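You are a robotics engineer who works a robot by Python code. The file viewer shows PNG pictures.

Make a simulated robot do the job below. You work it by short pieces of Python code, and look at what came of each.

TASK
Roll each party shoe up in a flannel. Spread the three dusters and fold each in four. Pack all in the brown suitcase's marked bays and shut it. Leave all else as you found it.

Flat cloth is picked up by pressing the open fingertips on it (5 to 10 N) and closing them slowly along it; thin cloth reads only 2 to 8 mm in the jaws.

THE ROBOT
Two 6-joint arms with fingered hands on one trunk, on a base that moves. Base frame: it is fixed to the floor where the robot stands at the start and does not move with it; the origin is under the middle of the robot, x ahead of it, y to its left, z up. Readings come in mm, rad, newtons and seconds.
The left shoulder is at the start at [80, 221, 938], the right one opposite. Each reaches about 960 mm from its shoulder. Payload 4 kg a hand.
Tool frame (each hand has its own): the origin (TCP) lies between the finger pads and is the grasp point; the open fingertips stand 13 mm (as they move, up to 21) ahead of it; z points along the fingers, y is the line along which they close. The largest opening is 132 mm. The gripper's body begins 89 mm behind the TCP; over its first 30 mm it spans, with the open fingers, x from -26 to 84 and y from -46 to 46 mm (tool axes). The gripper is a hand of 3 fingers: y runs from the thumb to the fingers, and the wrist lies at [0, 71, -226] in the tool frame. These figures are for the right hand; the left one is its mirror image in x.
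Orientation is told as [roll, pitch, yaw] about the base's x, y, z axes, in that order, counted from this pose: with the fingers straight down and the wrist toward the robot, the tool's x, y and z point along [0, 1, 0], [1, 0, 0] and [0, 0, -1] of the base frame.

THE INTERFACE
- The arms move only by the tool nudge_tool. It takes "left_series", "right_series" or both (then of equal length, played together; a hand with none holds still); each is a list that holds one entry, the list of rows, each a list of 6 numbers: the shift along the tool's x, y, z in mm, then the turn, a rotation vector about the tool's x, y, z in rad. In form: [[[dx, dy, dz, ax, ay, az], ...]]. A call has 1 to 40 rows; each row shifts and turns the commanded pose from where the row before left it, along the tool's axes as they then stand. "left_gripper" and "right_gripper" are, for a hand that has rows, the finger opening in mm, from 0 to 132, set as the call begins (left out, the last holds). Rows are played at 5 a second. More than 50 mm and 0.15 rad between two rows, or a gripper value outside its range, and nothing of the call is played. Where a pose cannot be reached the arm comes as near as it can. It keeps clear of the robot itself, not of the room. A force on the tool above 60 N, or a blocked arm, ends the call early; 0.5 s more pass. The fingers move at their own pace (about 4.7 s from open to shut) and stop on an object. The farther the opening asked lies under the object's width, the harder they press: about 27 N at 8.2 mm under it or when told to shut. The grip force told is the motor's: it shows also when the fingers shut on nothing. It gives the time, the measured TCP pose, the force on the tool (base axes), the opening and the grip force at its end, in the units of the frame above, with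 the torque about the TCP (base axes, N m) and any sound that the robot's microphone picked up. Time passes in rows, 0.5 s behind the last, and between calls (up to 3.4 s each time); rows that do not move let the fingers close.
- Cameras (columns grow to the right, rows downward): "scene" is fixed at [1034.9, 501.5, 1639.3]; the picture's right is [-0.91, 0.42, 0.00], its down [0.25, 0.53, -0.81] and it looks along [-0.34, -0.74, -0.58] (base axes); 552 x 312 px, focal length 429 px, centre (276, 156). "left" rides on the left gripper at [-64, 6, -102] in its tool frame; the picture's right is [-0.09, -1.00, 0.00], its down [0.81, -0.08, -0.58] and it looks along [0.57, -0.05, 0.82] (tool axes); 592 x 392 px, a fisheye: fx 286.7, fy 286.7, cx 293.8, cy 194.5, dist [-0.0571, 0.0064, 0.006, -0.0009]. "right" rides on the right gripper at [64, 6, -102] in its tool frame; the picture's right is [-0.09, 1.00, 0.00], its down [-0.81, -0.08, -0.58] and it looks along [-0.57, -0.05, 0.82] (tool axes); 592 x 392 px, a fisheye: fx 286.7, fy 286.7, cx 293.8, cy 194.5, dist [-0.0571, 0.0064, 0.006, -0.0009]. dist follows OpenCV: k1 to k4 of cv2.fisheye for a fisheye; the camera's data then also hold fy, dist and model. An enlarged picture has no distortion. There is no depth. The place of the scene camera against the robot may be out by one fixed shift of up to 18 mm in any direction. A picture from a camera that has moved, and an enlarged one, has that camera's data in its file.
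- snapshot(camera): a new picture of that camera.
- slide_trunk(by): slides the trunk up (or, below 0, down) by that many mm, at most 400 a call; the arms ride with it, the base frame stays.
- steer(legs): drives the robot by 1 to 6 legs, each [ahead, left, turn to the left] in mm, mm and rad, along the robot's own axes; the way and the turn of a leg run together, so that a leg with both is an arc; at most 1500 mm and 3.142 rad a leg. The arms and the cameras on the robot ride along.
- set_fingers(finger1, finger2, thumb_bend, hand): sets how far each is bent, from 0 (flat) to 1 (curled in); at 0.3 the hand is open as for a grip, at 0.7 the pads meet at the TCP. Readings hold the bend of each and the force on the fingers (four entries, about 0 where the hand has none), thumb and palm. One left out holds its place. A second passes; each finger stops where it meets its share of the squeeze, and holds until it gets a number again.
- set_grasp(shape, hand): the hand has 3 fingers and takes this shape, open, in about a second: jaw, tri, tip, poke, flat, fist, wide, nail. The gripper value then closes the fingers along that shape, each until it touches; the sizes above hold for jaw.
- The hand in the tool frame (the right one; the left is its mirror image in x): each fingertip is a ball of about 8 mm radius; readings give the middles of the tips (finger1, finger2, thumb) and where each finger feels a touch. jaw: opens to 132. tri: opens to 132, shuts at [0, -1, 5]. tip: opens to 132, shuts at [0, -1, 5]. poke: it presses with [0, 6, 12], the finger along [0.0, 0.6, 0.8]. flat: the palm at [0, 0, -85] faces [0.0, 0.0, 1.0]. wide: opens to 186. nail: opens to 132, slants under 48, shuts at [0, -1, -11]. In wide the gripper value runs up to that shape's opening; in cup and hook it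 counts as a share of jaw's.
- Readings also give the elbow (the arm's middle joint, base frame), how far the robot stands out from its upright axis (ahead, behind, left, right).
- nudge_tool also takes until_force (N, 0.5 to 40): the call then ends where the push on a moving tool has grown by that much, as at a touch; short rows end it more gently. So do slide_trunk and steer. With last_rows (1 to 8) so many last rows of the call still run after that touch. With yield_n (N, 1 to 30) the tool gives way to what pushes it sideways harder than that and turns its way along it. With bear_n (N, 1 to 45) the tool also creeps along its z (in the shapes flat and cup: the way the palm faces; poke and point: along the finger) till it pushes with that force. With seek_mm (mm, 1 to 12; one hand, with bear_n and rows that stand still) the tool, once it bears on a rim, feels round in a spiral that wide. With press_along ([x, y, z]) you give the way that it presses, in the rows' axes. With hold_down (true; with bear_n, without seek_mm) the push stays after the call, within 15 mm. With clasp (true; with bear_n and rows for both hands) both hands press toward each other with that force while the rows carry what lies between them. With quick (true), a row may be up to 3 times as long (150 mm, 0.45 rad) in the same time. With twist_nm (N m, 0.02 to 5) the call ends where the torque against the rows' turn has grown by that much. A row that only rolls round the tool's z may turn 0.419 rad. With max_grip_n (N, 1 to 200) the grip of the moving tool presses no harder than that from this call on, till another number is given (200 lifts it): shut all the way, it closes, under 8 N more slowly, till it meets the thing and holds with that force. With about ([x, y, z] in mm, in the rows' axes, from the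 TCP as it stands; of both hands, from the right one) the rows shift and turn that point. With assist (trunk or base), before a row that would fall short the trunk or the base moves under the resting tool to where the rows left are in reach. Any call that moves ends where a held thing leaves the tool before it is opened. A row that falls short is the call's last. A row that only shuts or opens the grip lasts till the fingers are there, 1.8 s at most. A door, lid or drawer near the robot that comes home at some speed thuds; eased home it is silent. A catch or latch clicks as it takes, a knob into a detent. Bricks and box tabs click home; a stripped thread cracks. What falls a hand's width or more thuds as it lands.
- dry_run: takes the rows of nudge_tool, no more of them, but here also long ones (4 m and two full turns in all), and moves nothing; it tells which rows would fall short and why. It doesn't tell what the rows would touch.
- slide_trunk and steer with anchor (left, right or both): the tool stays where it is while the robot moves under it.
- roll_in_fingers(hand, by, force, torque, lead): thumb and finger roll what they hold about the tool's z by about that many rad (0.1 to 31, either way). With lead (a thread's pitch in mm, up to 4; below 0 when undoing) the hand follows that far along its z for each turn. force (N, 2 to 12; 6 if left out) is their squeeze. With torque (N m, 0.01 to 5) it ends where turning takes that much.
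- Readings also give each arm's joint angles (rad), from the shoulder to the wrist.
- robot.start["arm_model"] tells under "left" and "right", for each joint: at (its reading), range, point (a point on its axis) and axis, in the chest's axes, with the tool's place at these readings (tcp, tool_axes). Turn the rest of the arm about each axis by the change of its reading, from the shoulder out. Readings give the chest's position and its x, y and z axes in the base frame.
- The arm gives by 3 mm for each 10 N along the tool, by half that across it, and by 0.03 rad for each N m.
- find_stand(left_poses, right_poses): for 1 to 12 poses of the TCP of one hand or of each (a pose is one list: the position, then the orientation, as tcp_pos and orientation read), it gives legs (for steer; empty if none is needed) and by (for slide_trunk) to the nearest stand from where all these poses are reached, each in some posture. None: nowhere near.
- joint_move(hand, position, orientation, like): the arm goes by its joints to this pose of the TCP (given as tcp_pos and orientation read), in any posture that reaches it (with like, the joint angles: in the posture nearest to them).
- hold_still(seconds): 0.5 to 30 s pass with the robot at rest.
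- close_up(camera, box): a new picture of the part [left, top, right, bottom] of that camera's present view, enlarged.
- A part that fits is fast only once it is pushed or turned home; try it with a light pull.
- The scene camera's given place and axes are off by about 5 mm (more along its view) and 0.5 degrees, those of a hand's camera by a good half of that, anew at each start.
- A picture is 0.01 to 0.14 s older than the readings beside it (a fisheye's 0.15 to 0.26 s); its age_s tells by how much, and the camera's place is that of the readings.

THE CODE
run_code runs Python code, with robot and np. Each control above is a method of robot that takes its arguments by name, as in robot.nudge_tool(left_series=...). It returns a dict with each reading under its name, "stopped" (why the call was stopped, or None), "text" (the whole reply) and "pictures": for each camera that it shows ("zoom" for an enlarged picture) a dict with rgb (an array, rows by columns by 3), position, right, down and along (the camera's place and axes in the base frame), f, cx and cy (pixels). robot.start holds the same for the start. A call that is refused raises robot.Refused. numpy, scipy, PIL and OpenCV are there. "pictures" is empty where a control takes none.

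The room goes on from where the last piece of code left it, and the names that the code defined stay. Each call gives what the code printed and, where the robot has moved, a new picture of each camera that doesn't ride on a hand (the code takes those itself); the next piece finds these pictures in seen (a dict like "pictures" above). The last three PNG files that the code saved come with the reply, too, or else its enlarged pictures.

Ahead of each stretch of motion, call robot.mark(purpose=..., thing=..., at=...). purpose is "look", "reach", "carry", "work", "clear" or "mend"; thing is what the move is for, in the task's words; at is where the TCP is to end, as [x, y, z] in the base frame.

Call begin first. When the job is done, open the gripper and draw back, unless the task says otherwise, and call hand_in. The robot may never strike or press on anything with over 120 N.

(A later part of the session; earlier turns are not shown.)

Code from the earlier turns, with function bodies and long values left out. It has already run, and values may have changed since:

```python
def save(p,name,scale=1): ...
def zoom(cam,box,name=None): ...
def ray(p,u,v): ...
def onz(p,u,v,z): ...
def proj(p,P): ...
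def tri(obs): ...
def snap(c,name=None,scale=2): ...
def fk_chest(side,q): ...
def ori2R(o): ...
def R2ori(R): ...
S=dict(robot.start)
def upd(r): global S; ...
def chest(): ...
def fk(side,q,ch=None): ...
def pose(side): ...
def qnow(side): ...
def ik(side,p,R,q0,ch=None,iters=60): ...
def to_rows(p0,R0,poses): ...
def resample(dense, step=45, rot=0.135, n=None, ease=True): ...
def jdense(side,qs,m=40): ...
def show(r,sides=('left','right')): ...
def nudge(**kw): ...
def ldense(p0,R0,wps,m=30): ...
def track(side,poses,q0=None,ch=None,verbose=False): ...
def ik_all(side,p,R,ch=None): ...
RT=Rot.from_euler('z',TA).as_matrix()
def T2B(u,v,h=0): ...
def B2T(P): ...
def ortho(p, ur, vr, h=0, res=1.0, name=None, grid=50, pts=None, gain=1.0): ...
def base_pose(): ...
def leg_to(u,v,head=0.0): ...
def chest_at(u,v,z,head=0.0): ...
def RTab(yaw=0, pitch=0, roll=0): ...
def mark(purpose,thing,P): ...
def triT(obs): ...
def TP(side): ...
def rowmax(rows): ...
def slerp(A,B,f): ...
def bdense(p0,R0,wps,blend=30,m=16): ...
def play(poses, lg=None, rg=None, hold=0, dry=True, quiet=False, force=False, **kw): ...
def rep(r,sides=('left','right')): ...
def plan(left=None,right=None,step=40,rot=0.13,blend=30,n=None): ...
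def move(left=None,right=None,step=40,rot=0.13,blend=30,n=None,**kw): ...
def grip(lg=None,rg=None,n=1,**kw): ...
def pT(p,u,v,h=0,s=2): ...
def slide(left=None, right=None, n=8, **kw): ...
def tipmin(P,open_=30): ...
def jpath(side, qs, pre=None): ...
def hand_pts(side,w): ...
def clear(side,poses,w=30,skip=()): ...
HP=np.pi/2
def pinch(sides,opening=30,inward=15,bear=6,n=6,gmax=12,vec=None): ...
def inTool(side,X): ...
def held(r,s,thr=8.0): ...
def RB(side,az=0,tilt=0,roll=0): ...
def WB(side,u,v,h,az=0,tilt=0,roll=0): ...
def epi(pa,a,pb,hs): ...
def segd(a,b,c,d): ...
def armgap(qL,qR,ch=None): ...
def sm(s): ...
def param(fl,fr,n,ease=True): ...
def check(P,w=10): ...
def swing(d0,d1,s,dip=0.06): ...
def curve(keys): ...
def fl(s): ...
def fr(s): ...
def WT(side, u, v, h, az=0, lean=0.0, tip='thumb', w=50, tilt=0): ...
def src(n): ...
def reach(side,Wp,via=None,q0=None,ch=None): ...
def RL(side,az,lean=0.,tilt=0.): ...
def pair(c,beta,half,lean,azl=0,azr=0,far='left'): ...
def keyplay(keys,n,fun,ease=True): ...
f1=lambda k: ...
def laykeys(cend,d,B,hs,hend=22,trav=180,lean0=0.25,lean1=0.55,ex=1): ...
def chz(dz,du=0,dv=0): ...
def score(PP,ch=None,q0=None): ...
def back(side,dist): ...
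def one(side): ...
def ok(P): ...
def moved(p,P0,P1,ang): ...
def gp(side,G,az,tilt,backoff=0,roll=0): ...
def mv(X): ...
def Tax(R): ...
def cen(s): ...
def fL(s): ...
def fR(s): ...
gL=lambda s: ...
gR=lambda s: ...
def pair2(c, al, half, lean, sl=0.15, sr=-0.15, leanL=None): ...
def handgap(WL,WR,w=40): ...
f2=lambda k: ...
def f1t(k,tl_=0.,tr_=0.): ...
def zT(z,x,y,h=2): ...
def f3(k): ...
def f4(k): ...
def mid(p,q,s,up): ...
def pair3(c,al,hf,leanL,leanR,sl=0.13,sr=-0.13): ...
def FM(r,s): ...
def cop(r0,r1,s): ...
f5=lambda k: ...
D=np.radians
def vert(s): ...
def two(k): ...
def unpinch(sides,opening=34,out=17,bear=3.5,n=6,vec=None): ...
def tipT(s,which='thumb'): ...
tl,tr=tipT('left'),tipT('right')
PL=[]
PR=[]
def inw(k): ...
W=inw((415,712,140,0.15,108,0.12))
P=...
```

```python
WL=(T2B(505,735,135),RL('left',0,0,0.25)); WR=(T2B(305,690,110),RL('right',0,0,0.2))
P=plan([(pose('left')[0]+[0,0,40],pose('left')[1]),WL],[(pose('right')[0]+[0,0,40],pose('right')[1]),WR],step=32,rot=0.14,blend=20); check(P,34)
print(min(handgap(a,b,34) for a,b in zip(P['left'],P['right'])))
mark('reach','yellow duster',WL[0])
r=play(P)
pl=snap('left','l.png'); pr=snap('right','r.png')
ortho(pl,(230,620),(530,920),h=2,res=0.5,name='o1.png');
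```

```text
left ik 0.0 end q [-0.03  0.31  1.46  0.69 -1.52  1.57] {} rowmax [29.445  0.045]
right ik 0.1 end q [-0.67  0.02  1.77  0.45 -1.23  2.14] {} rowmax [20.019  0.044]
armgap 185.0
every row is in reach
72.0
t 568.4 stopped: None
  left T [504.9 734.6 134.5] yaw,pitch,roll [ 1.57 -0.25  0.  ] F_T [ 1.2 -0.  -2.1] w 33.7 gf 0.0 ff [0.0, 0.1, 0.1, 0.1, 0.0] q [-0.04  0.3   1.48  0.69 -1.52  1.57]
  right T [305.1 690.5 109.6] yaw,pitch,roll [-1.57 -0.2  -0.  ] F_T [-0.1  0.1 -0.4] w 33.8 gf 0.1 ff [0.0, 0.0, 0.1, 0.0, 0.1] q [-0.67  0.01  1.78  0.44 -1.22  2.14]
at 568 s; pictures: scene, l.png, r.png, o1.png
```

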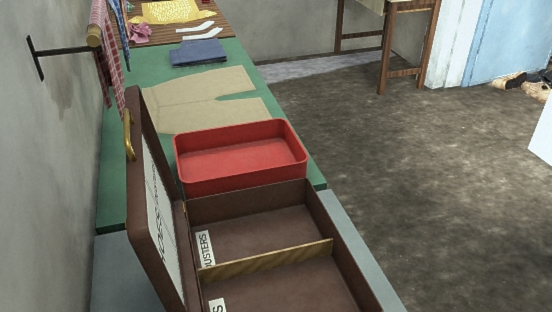

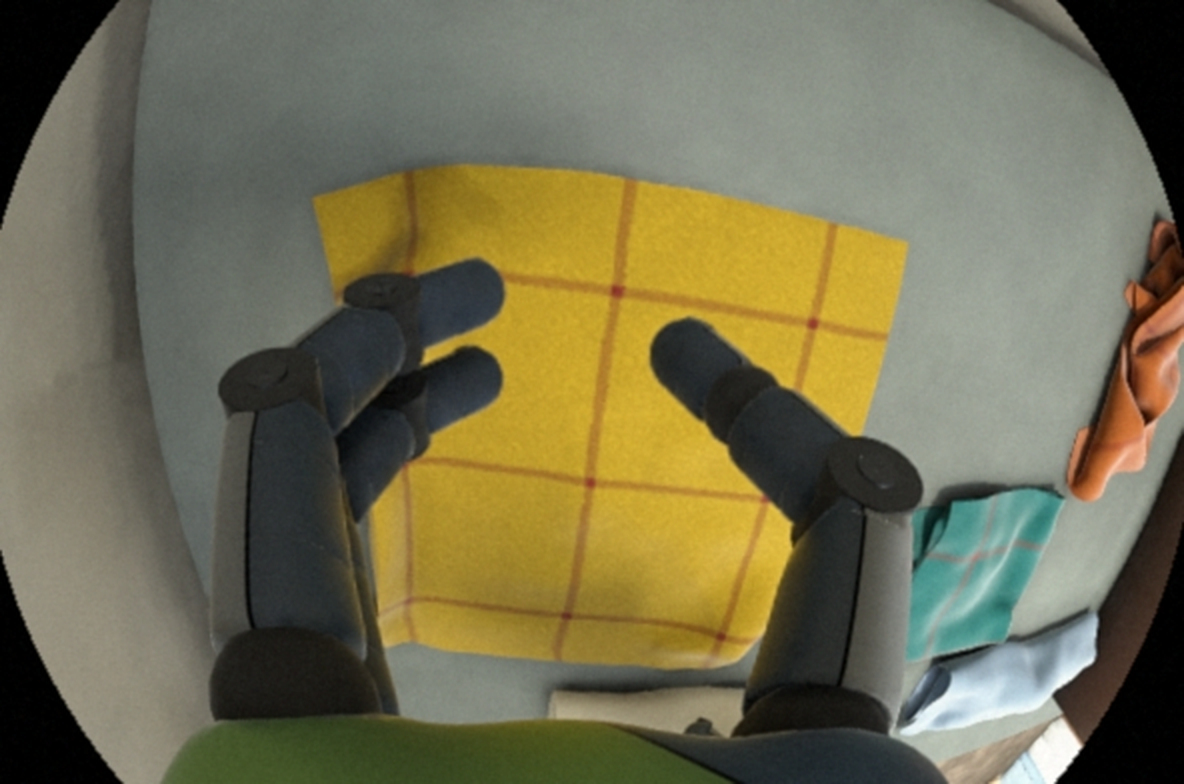

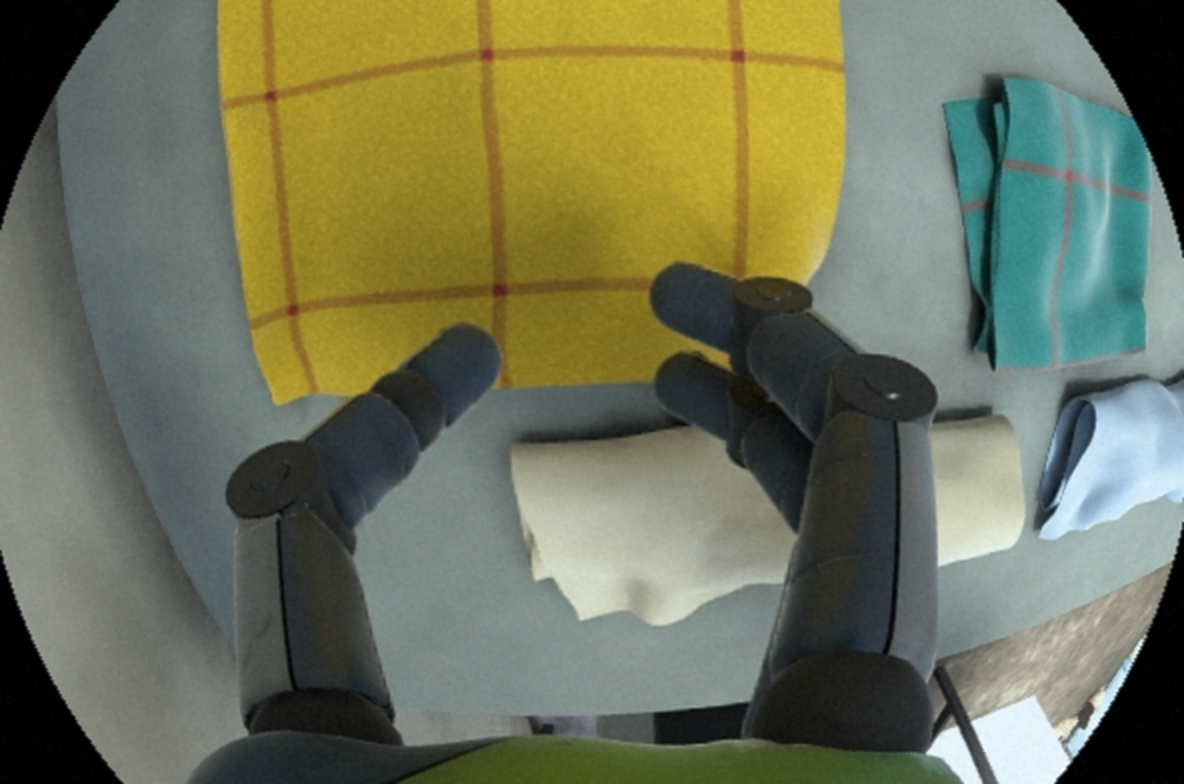

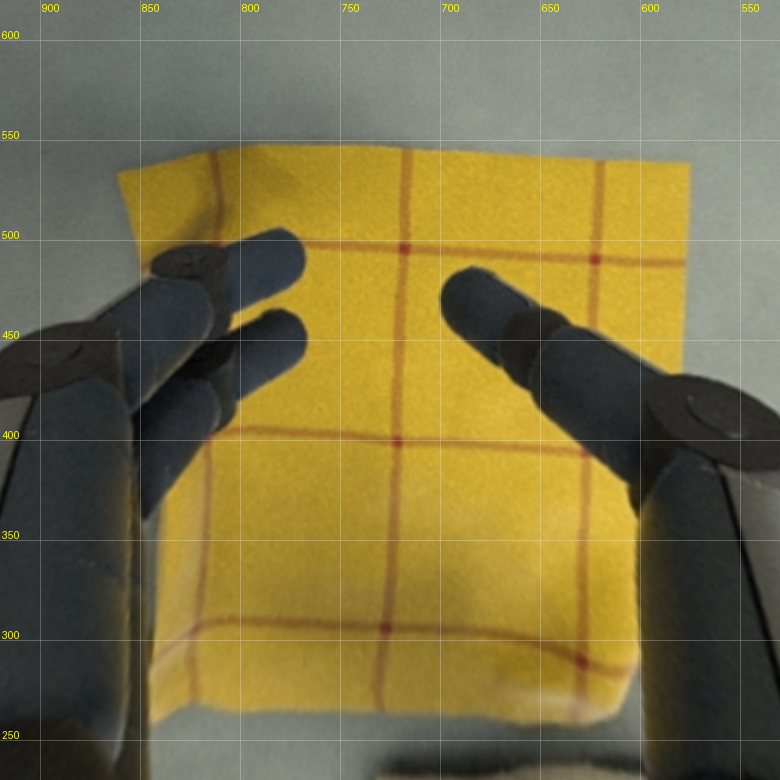

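```python
z1=zoom('right',[80,0,200,215],'z1.png'); z2=zoom('left',[150,200,260,340],'z2.png'); z3=zoom('left',[310,260,410,350],'z3.png')
```

```text
at 568 s; pictures: z1.png, z2.png, z3.png
```

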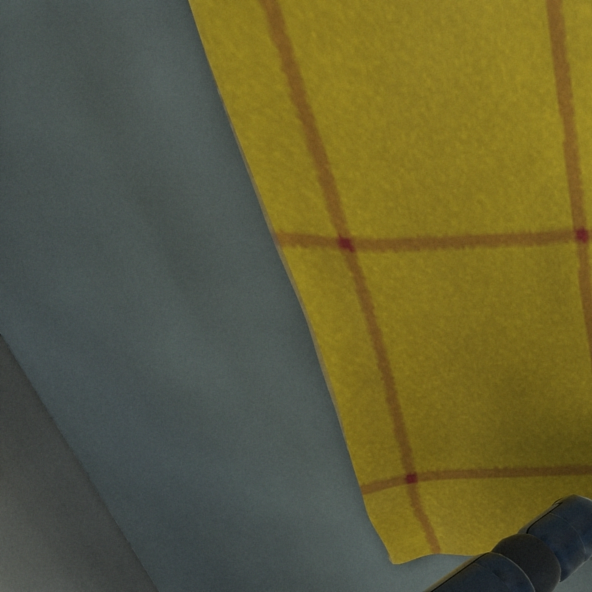

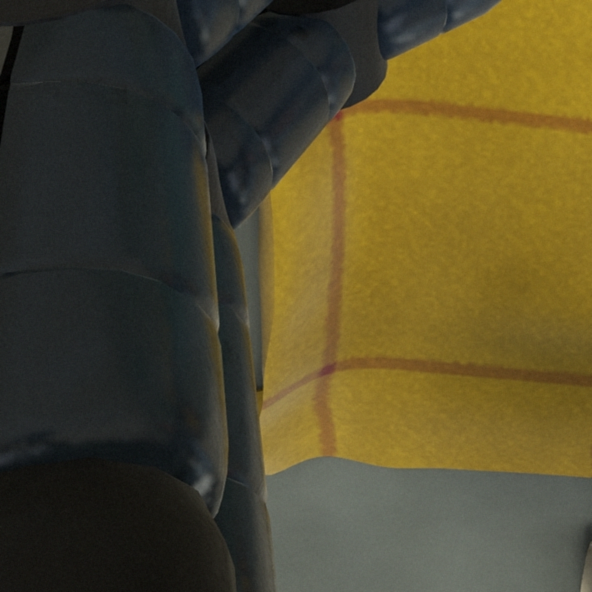

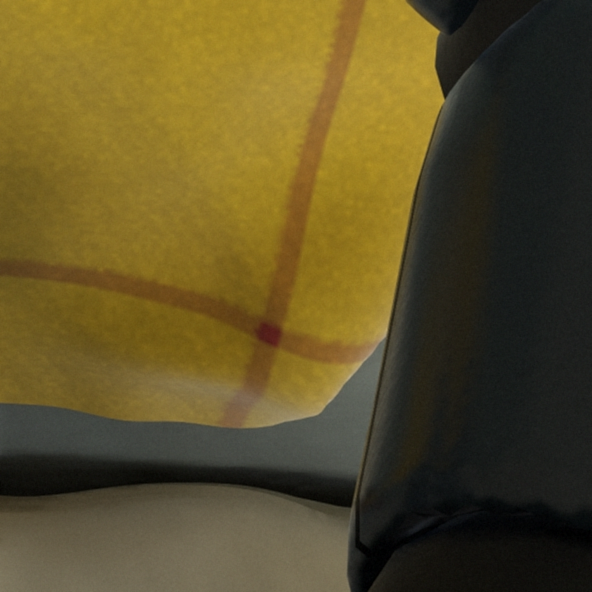

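```python
print(pT(pl,629,180,2),pT(pl,617,291,2),pT(pl,591,483,2),pT(pl,567,616,2),pT(pl,559,659,2)); print(pT(pr,487,55,2),pT(pr,500,290,2),pT(pr,504,387,2))
az=D(-2.5)
WL=(T2B(519,717.5,19),RL('left',az,0.025,0.02)); WR=(T2B(288,726,19),RL('right',az,0.035,0.02))
P=plan([(WL[0]+[0,0,25],WL[1]),WL],[(WR[0]+[0,0,25],WR[1]),WR],step=24,rot=0.14,blend=15); check(P,38)
print(min(handgap(a,b,38) for a,b in zip(P['left'],P['right'])))
mark('reach','yellow duster',WL[0])
r0=play(P,lg=38,rg=38,hold=2)
pl=snap('left','l.png'); pr=snap('right','r.png')
```

```text
[545.5 717.5   2. ] [495.9 718.1   2. ] [399.3 721.2   2. ] [306.3 727.1   2. ] [266.4 729.7   2. ]
[392.4 722.6   2. ] [296.8 728.1   2. ] [254.8 732.4   2. ]
left ik 0.1 end q [-0.05  0.61  0.65  0.75 -1.32  1.36] {} rowmax [23.606  0.06 ]
right ik 0.0 end q [-0.72  0.14  1.38  0.52 -1.08  2.18] {} rowmax [20.169  0.05 ]
armgap 157.0
every row is in reach
85.9
t 570.2 stopped: None
  left T [519.6 717.7  19.4] yaw,pitch,roll [ 1.53 -0.02 -0.02] F_T [ 1.   0.7 -0.2] w 37.4 gf 0.0 ff [0.0, 0.1, 0.1, 0.1, 0.0] q [-0.05  0.59  0.7   0.75 -1.34  1.37]
  right T [287.4 725.8  19. ] yaw,pitch,roll [-1.62 -0.02 -0.04] F_T [ 0.1 -0.1  0. ] w 37.1 gf 0.1 ff [0.2, 0.0, 0.0, 0.0, 0.1] q [-0.72  0.13  1.4   0.51 -1.08  2.19]
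  > left_mean force: [1.3, 0.55, -0.77]
  > right_mean force: [0.19, -0.07, -0.13]
at 570 s; pictures: scene, l.png, r.png
```

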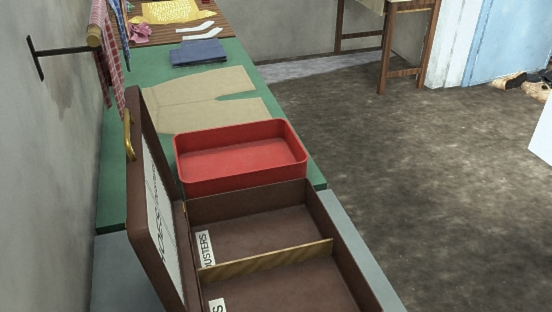

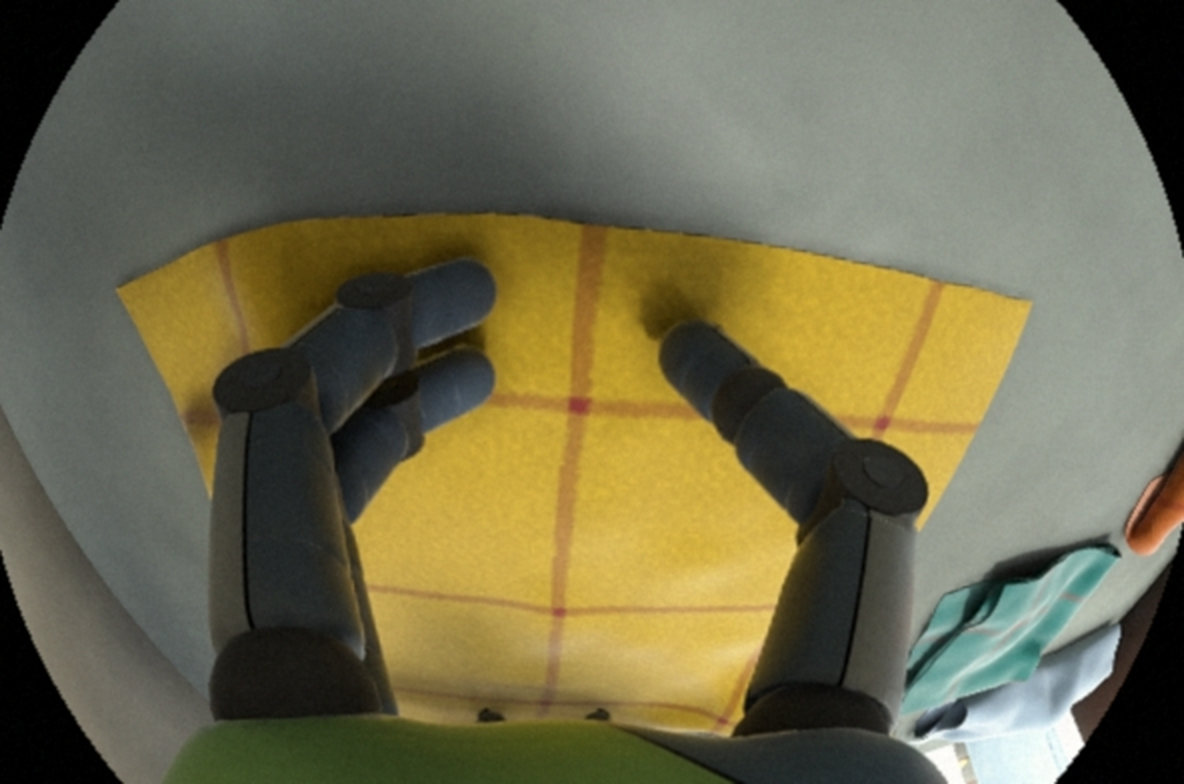

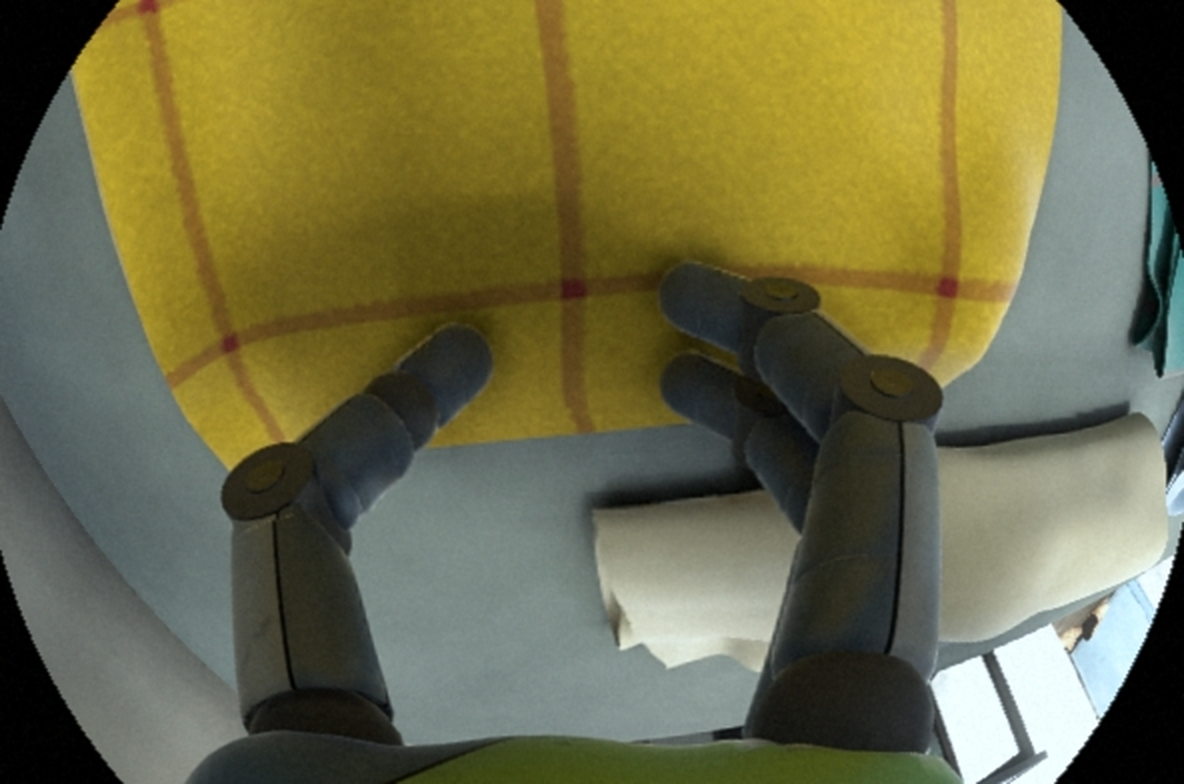

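```python
mark('work','yellow duster',pose('left')[0])
r1=grip(38,38,n=6,bear_n=7)
print(cop(r0,r1,'left'),cop(r0,r1,'right'))
r=grip(0,0,n=11,bear_n=7,max_grip_n=12); print(held(r,'left'),held(r,'right'),r['left_fingertips'],r['right_fingertips'])
pl=snap('left','l.png'); pr=snap('right','r.png')
```

```text
t 572.0 stopped: None
  left T [520.3 717.2  15.3] yaw,pitch,roll [ 1.53 -0.03 -0.02] F_T [-0.2  1.9  8.4] w 36.7 gf 0.0 ff [0.0, 0.0, 0.1, 0.0, 0.0] q [-0.05  0.61  0.65  0.75 -1.31  1.35]
  right T [287.9 726.3  14.4] yaw,pitch,roll [-1.61 -0.02 -0.03] F_T [-2.  -1.3  7.5] w 37.7 gf 0.0 ff [0.0, 0.0, 0.1, 0.0, 6.7] q [-0.72  0.14  1.37  0.53 -1.06  2.17]
  > left_mean force: [0.83, 1.33, 5.19]
  > right_mean force: [-1.29, -0.15, 5.28]
  > right_touch: [-, -, [-5.0, -28.8, 13.8]]
Fz 8.7 x 7 y 12 Fz 7.5 x -2 y -29
t 576.3 stopped: None
  left T [520.8 717.2  15.2] yaw,pitch,roll [ 1.53 -0.03 -0.03] F_T [-0.7  2.5  7.7] w 0.0 gf 12.3 ff [0.1, 0.0, 0.1, 0.0, 1.6] q [-0.05  0.61  0.65  0.75 -1.31  1.35]
  right T [288.4 726.2  15.6] yaw,pitch,roll [-1.62 -0.02 -0.03] F_T [ 0.6 -0.9  7. ] w 0.0 gf 12.2 ff [0.0, 0.0, 0.1, 0.0, 1.4] q [-0.72  0.14  1.38  0.52 -1.07  2.18]
  > left_mean force: [-0.14, 2.2, 6.74]
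  > left_touch: [-, -, [4.3, -9.2, 15.5]]
  > right_mean force: [0.4, -0.77, 7.07]
  > right_touch: [-, -, [-5.0, -11.6, 16.3]]
True True [[-11.6, 5.4, 6.7], [11.9, 4.9, 4.4], [-0.4, -8.3, 5.1]] [[11.9, 3.4, 6.2], [-11.8, 6.3, 6.5], [0.1, -11.3, 5.1]]
at 576 s; pictures: scene, l.png, r.png
```

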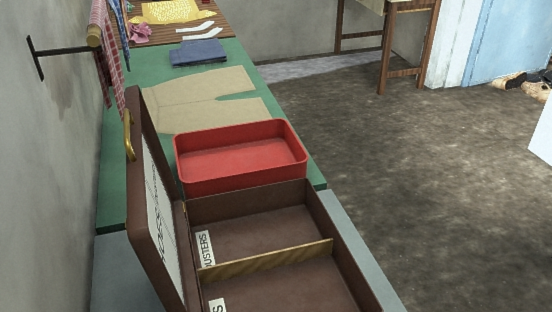

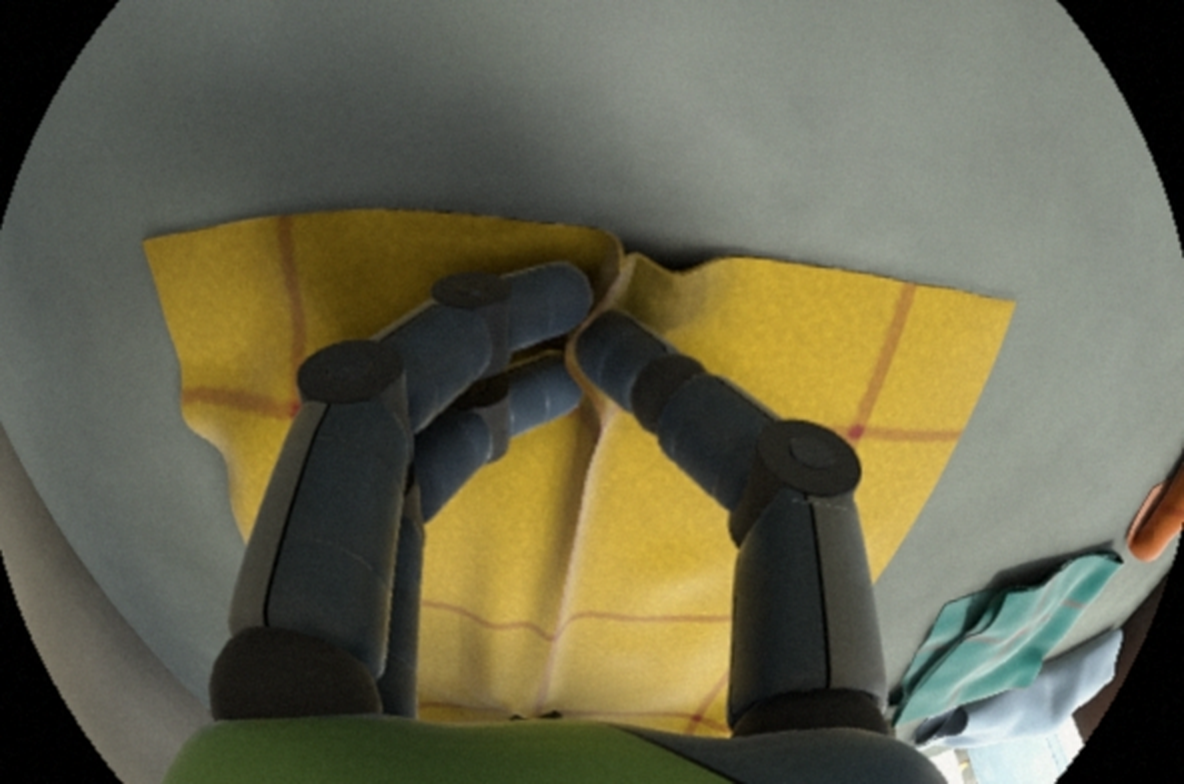

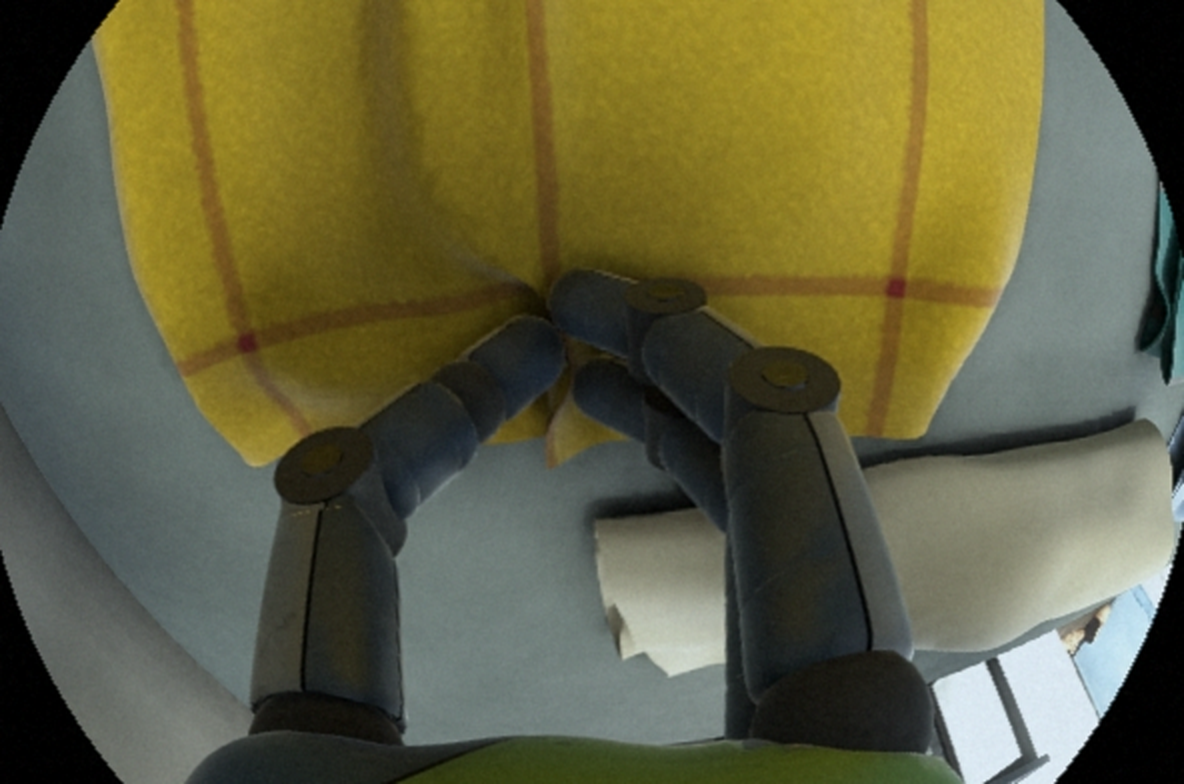

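```python
half=np.linalg.norm(pose('left')[0]-pose('right')[0])/2; print(half)
c0=(TP('left')+TP('right'))/2; b0=np.arctan2(*(TP('left')-TP('right'))[[1,0]]); print(c0,np.degrees(b0))
B1=D(42); d1=np.array([-np.sin(B1),np.cos(B1)]); cend=np.array([428,712.])
LK=laykeys(cend,d1,B1,168,hend=23,trav=172,lean0=0.2,lean1=0.5,ex=2)
k0=[list(c0)+[b0,0.03,0],[c0[0],c0[1],50,b0,0.03,1]]
k1=[k0[1],[c0[0]+6,c0[1]-4,120,b0+0.05,0.03,2],[445,680,170,D(18),0.1,2],LK[0]]
Pa=keyplay(k0,3,f1); Pb=keyplay(k1,15,f1); Pc=keyplay(LK,14,f1)
P={s:Pa[s]+Pb[s]+Pc[s] for s in Pa}; check(P,5)
mark('work','yellow duster',Pb['left'][-1][0])
r=play(Pa); print(held(r,'left'),held(r,'right'),r['right_fingertips'])
pr=snap('right','r.png')
```

```text
116.3020421144874
[404.6 721.7  15.4] -2.2177472586829974
left ik 0.1 end q [ 0.21  0.27  1.02  1.3  -0.99  1.48] {'wall': (14.7, 17), 'wallS': (19.0, 31)} rowmax [22.313  0.123]
right ik 26.5 end q [-0.68  0.21  1.32  0.2  -1.54  1.51] {} rowmax [36.531  0.123]
armgap 151.0
right hand would fall short: row 15, 16, 17, 18 (row 15: joint 5 at its end (1 is at the shoulder); short by 9.0 mm and 0.017 rad; another posture of the arm reaches the last pose; with assist the robot looks for a place from which the rows are in reach)
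t 577.5 stopped: None
  left T [520.3 718.   46.7] yaw,pitch,roll [ 1.53  0.01 -0.02] F_T [-1.   1.1 -1.7] w 0.0 gf 12.3 ff [0.1, 0.1, 0.1, 0.1, 0.0] q [-0.05  0.58  0.8   0.73 -1.43  1.46]
  right T [287.7 725.4  46.8] yaw,pitch,roll [-1.61 -0.   -0.04] F_T [ 2.  -0.6  0. ] w 0.0 gf 12.3 ff [0.0, 0.0, 0.1, 0.0, 0.1] q [-0.72  0.13  1.48  0.51 -1.17  2.23]
True True [[11.9, 3.4, 6.2], [-12.5, 4.4, 4.4], [-0.5, -9.8, 4.9]]
at 578 s; pictures: scene, r.png
```

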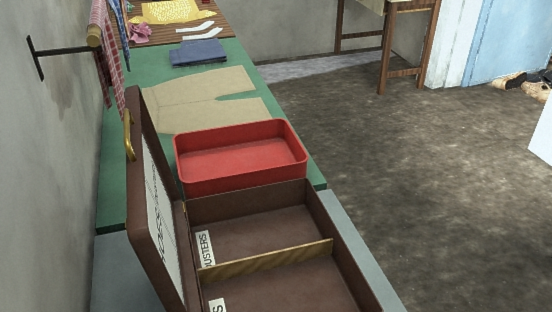

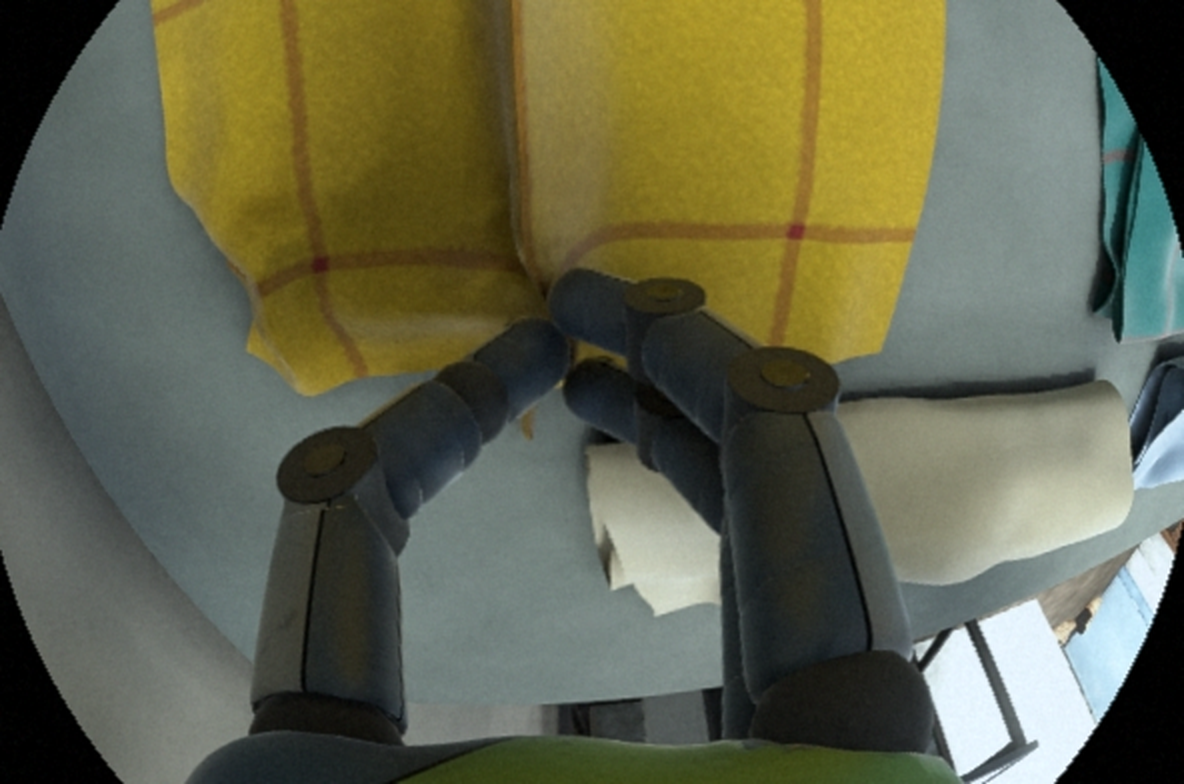

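```python
for dz in (25,35,50):
    k1=[[c0[0],c0[1],47+dz,b0,0.03,1],[c0[0]+6,c0[1]-4,130,b0+0.05,0.03,2],[445,680,170,D(18),0.12,2],LK[0]]
    Pb=keyplay(k1,14,f1); print(dz,score({s:Pb[s]+Pc[s] for s in Pb},chz(dz)))
```

```text
25 {'left': (0.1, 'q5', 1.53, 'q6', 2.18, 'elb', 0.84), 'right': (5.0, 'q5', 2.01, 'q6', 2.25, 'elb', 1.23)}
35 {'left': (0.1, 'q5', 1.51, 'q6', 2.15, 'elb', 0.83), 'right': (0.1, 'q5', 2.0, 'q6', 2.24, 'elb', 1.19)}
50 {'left': (0.1, 'q5', 1.47, 'q6', 2.1, 'elb', 0.72), 'right': (0.1, 'q5', 1.96, 'q6', 2.23, 'elb', 1.13)}
at 578 s; pictures: none, as the robot has not moved
```

```python
r=upd(robot.slide_trunk(by=45))
k1=[[c0[0],c0[1],92,b0,0.03,1],[c0[0]+6,c0[1]-4,140,b0+0.05,0.03,2],[445,680,172,D(18),0.12,2],LK[0]]
Pb=keyplay(k1,13,f1); check({s:Pb[s]+Pc[s] for s in Pb},5)
r=play(Pb,hold=1); print(held(r,'left'),held(r,'right'))
pl=snap('left','l.png'); pr=snap('right','r.png')
```

```text
left ik 0.0 end q [ 0.21  0.35  0.76  1.42 -0.96  1.26] {'wall': (14.7, 12), 'wallS': (19.0, 26)} rowmax [20.095  0.138]
right ik 0.1 end q [-0.68  0.23  1.15  0.2  -1.4   1.49] {} rowmax [37.749  0.138]
armgap 154.0
every row is in reach
t 582.2 stopped: None
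  left T [631.  662.4 169.3] yaw,pitch,roll [ 2.29 -0.13 -0.16] F_T [-1.8 -1.9 -2.5] w 0.0 gf 12.0 ff [0.0, 0.0, 0.1, 0.0, 0.1] q [-0.12  0.66  0.84  0.74 -0.89  2.13]
  right T [455.3 505.6 166.8] yaw,pitch,roll [-0.85 -0.13 -0.14] F_T [2.4 2.  0.1] w 0.0 gf 12.1 ff [0.0, 0.0, 0.1, 0.0, 0.1] q [-0.2   0.39  1.36  0.47 -1.98  1.18]
True True
at 583 s; pictures: scene, l.png, r.png
```

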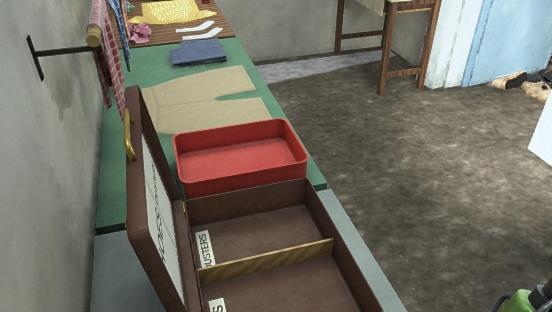

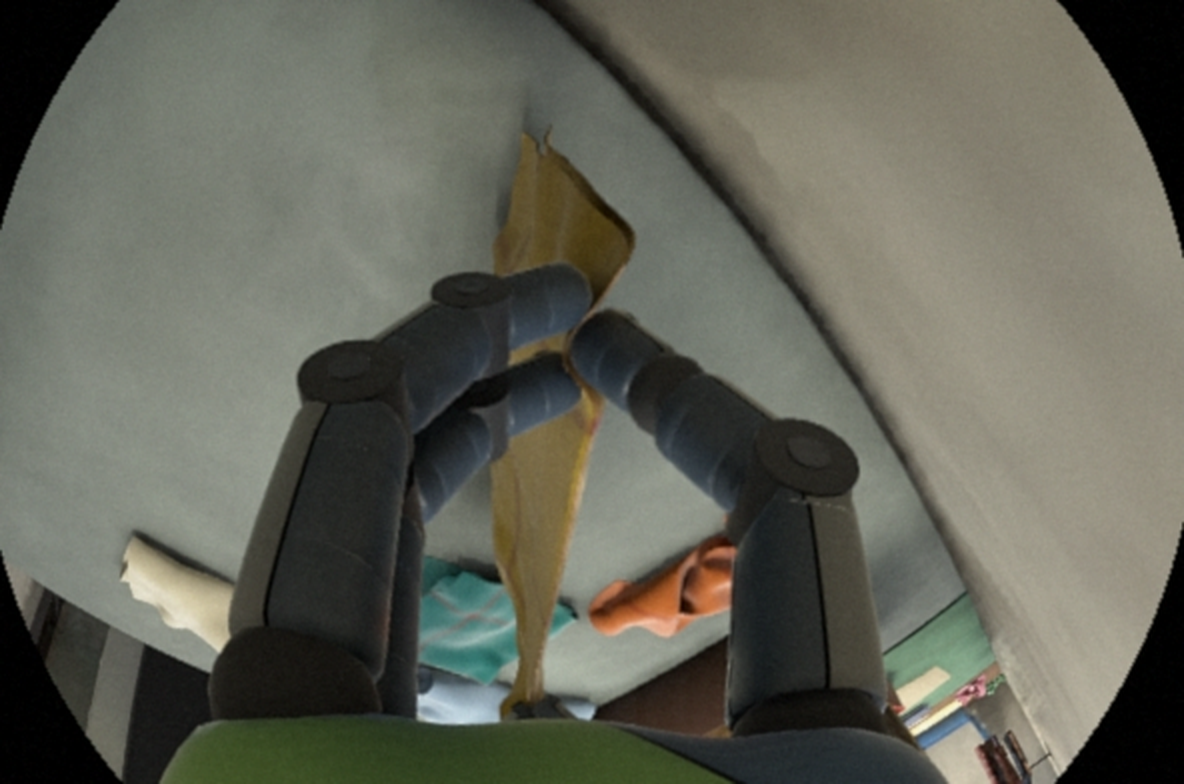

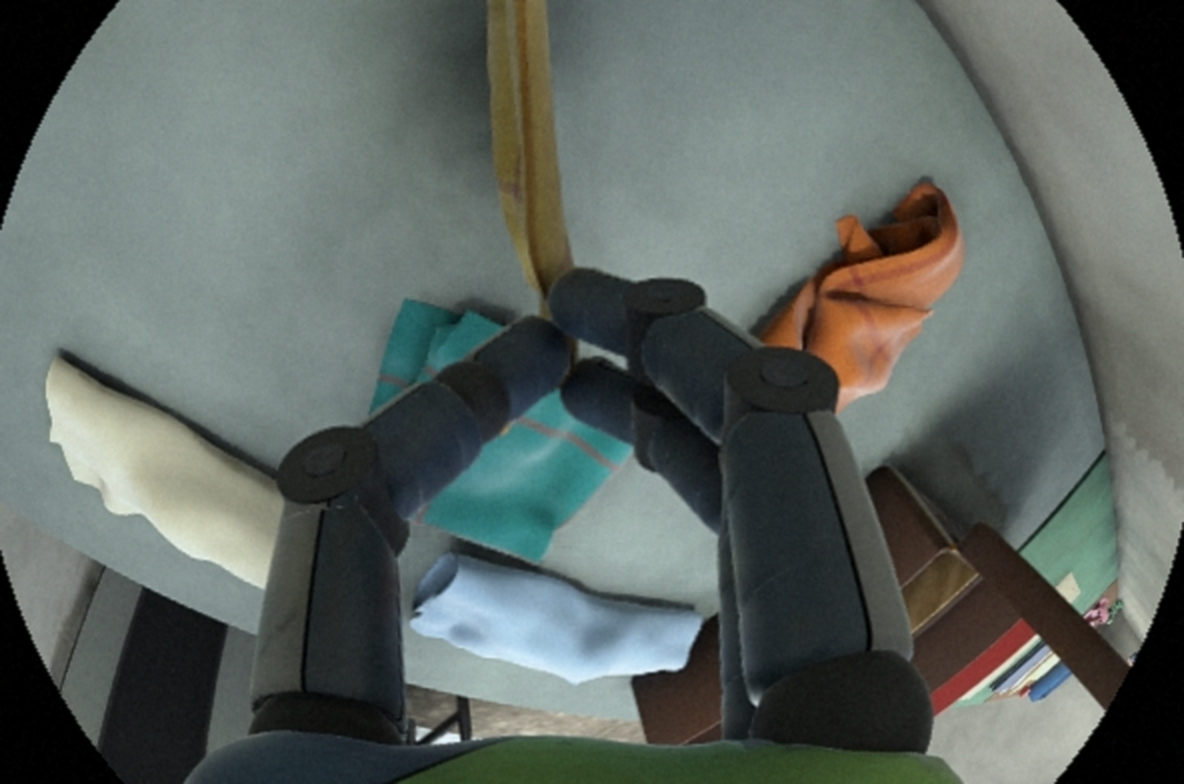

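```python
LK=laykeys(cend,d1,B1,168,hend=23,trav=172,lean0=0.2,lean1=0.5,ex=1)
Pc=keyplay(LK,14,f1)
mark('work','yellow duster',Pc['left'][-1][0])
r=play(Pc)
pl=snap('left','l.png'); pr=snap('right','r.png')
```

```text
t 586.6 stopped: None
  left T [513.5 791.8  23. ] yaw,pitch,roll [ 2.25 -0.33 -0.38] F_T [ 0.  -1.5 -3.2] w 0.0 gf 11.5 ff [0.0, 0.0, 0.1, 0.1, 0.0] q [ 0.21  0.33  0.8   1.41 -0.95  1.28]
  right T [341.1 633.3  22.3] yaw,pitch,roll [-0.9  -0.32 -0.39] F_T [1.2 0.2 0.2] w 0.0 gf 11.8 ff [0.0, 0.1, 0.0, 0.1, 0.0] q [-0.69  0.24  1.15  0.2  -1.4   1.49]
at 587 s; pictures: scene, l.png, r.png
```

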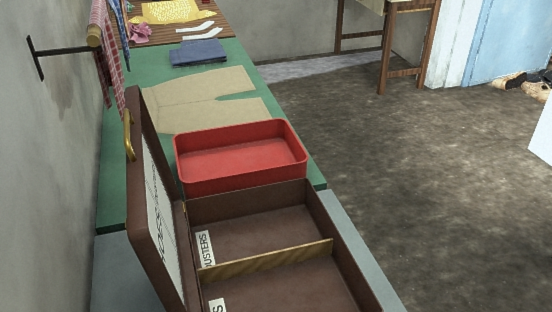

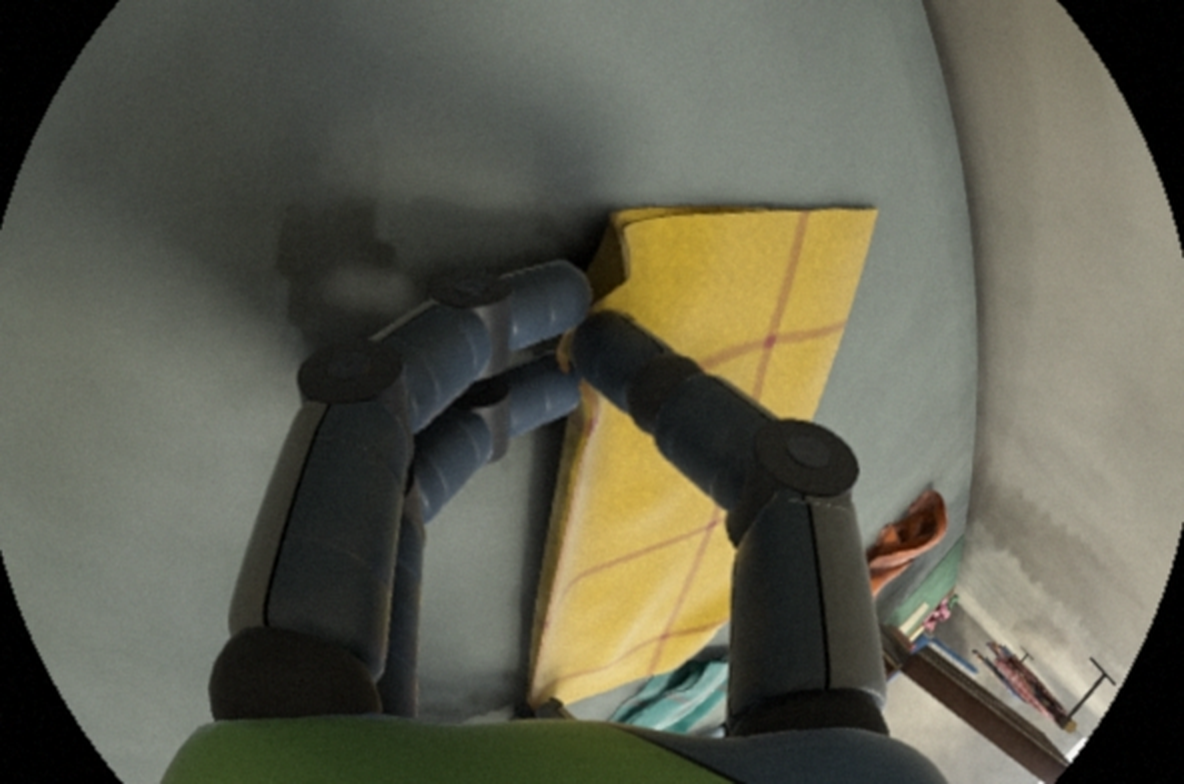

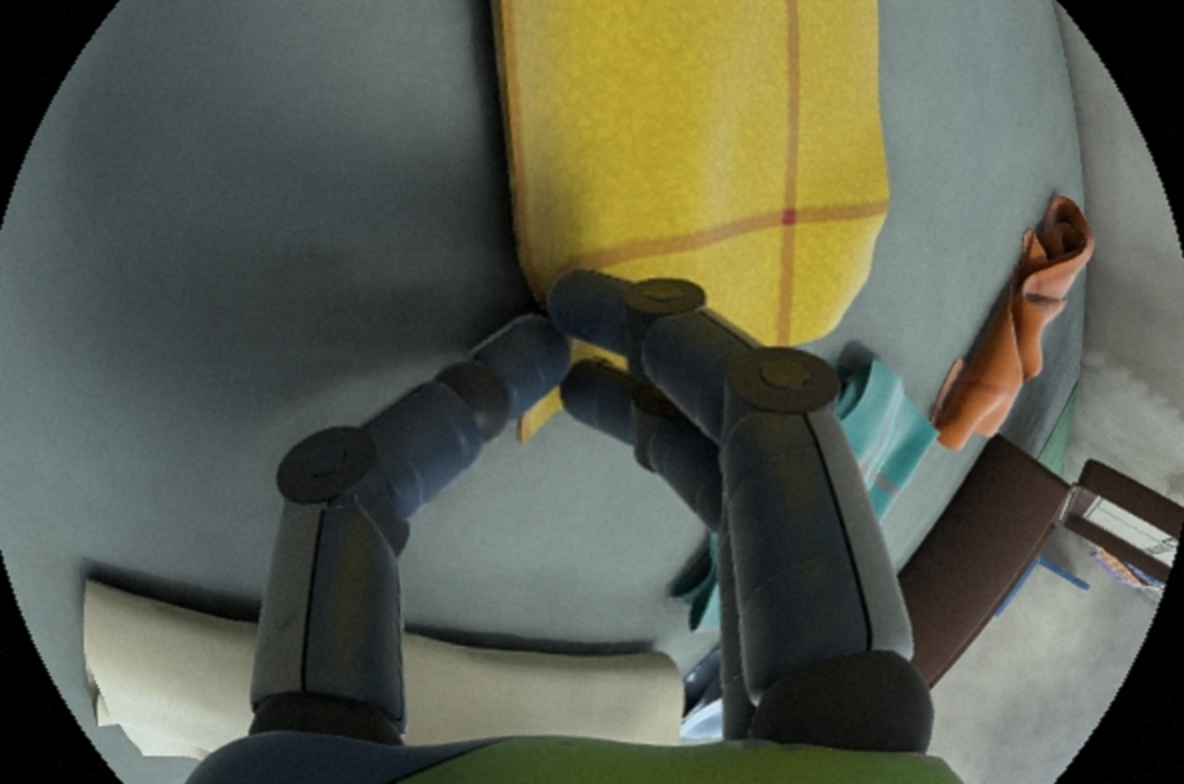

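```python
W=pair3((462,675,105),D(-48),52,0.0,0.04,0.17,-0.10)
kl=[back('left',30),(T2B(485,800,95),RL('left',D(10),0.25,0.05)),W['left']]
kr=[back('right',30),(T2B(380,600,100),RL('right',D(10),0.25,-0.05)),W['right']]
P=plan(kl,kr,step=30,rot=0.14,blend=25)
P={'left':[pose('left')]*3+P['left'],'right':[pose('right')]*3+P['right']}
check(P,42); print([handgap(a,b,42) for a,b in zip(P['left'],P['right'])])
```

```text
left ik 0.1 end q [-0.07  0.33  1.23  0.63 -1.93  0.85] {'wallS': (5.1, 5)} rowmax [21.966  0.132]
right ik 0.0 end q [-0.37  0.48  1.01  0.37 -0.92  2.68] {} rowmax [22.333  0.135]
armgap 103.0
every row is in reach
[np.float64(111.9), np.float64(111.9), np.float64(111.9), np.float64(111.7), np.float64(115.7), np.float64(112.9), np.float64(109.2), np.float64(103.3), np.float64(99.2), np.float64(78.1), np.float64(43.5), np.float64(21.1), np.float64(28.5), np.float64(35.2), np.float64(19.5), np.float64(22.0), np.float64(18.5)]
at 587 s; pictures: scene
```

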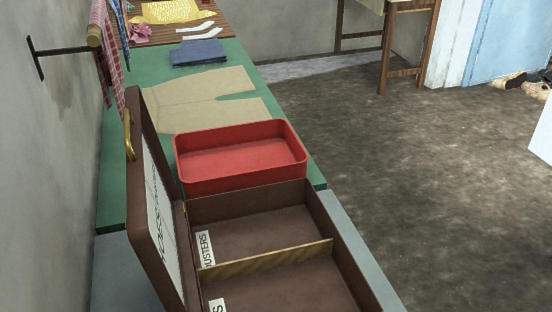

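```python
W=pair3((462,675,105),D(-48),56,0.0,0.04,0.17,-0.10)
pL,RL_=back('left',14)
kl=[(pL,RL_),(T2B(503,795,62),RL('left',D(36),0.38,0.0)),(T2B(465,795,100),RL('left',D(5),0.15,0.08)),W['left']]
kr=[back('right',30),(T2B(400,585,100),RL('right',D(10),0.25,-0.05)),W['right']]
P=plan(kl,kr,step=30,rot=0.14,blend=25)
P={'left':[pose('left')]*3+P['left'],'right':[pose('right')]*3+P['right']}
check(P,42); print(min([handgap(a,b,42) for a,b in zip(P['left'],P['right'])]))
mark('reach','yellow duster',W['left'][0])
r=play(P,lg=42,rg=42)
pl=snap('left','l.png'); pr=snap('right','r.png')
ortho(pr,(290,650),(490,850),h=4,res=0.5,name='o1.png');
```

```text
left ik 0.1 end q [-0.06  0.32  1.25  0.63 -1.93  0.85] {'wallS': (15.3, 3)} rowmax [22.013  0.132]
right ik 0.0 end q [-0.36  0.49  1.    0.38 -0.92  2.67] {} rowmax [23.513  0.135]
armgap 112.0
every row is in reach
25.7
t 591.6 stopped: None
  left T [425.2 715.8 105.1] yaw,pitch,roll [ 0.73 -0.11 -0.12] F_T [ 1.4  1.4 -1.1] w 40.8 gf 0.0 ff [0.1, 0.1, 0.1, 0.0, 0.0] q [-0.06  0.31  1.26  0.62 -1.94  0.86]
  right T [499.1 632.8 104.8] yaw,pitch,roll [-2.41  0.1   0.05] F_T [0.1 0.1 0.1] w 41.3 gf 0.0 ff [0.0, 0.0, 0.1, 0.0, 0.1] q [-0.36  0.48  1.02  0.38 -0.93  2.67]
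at 592 s; pictures: scene, l.png, r.png, o1.png
```

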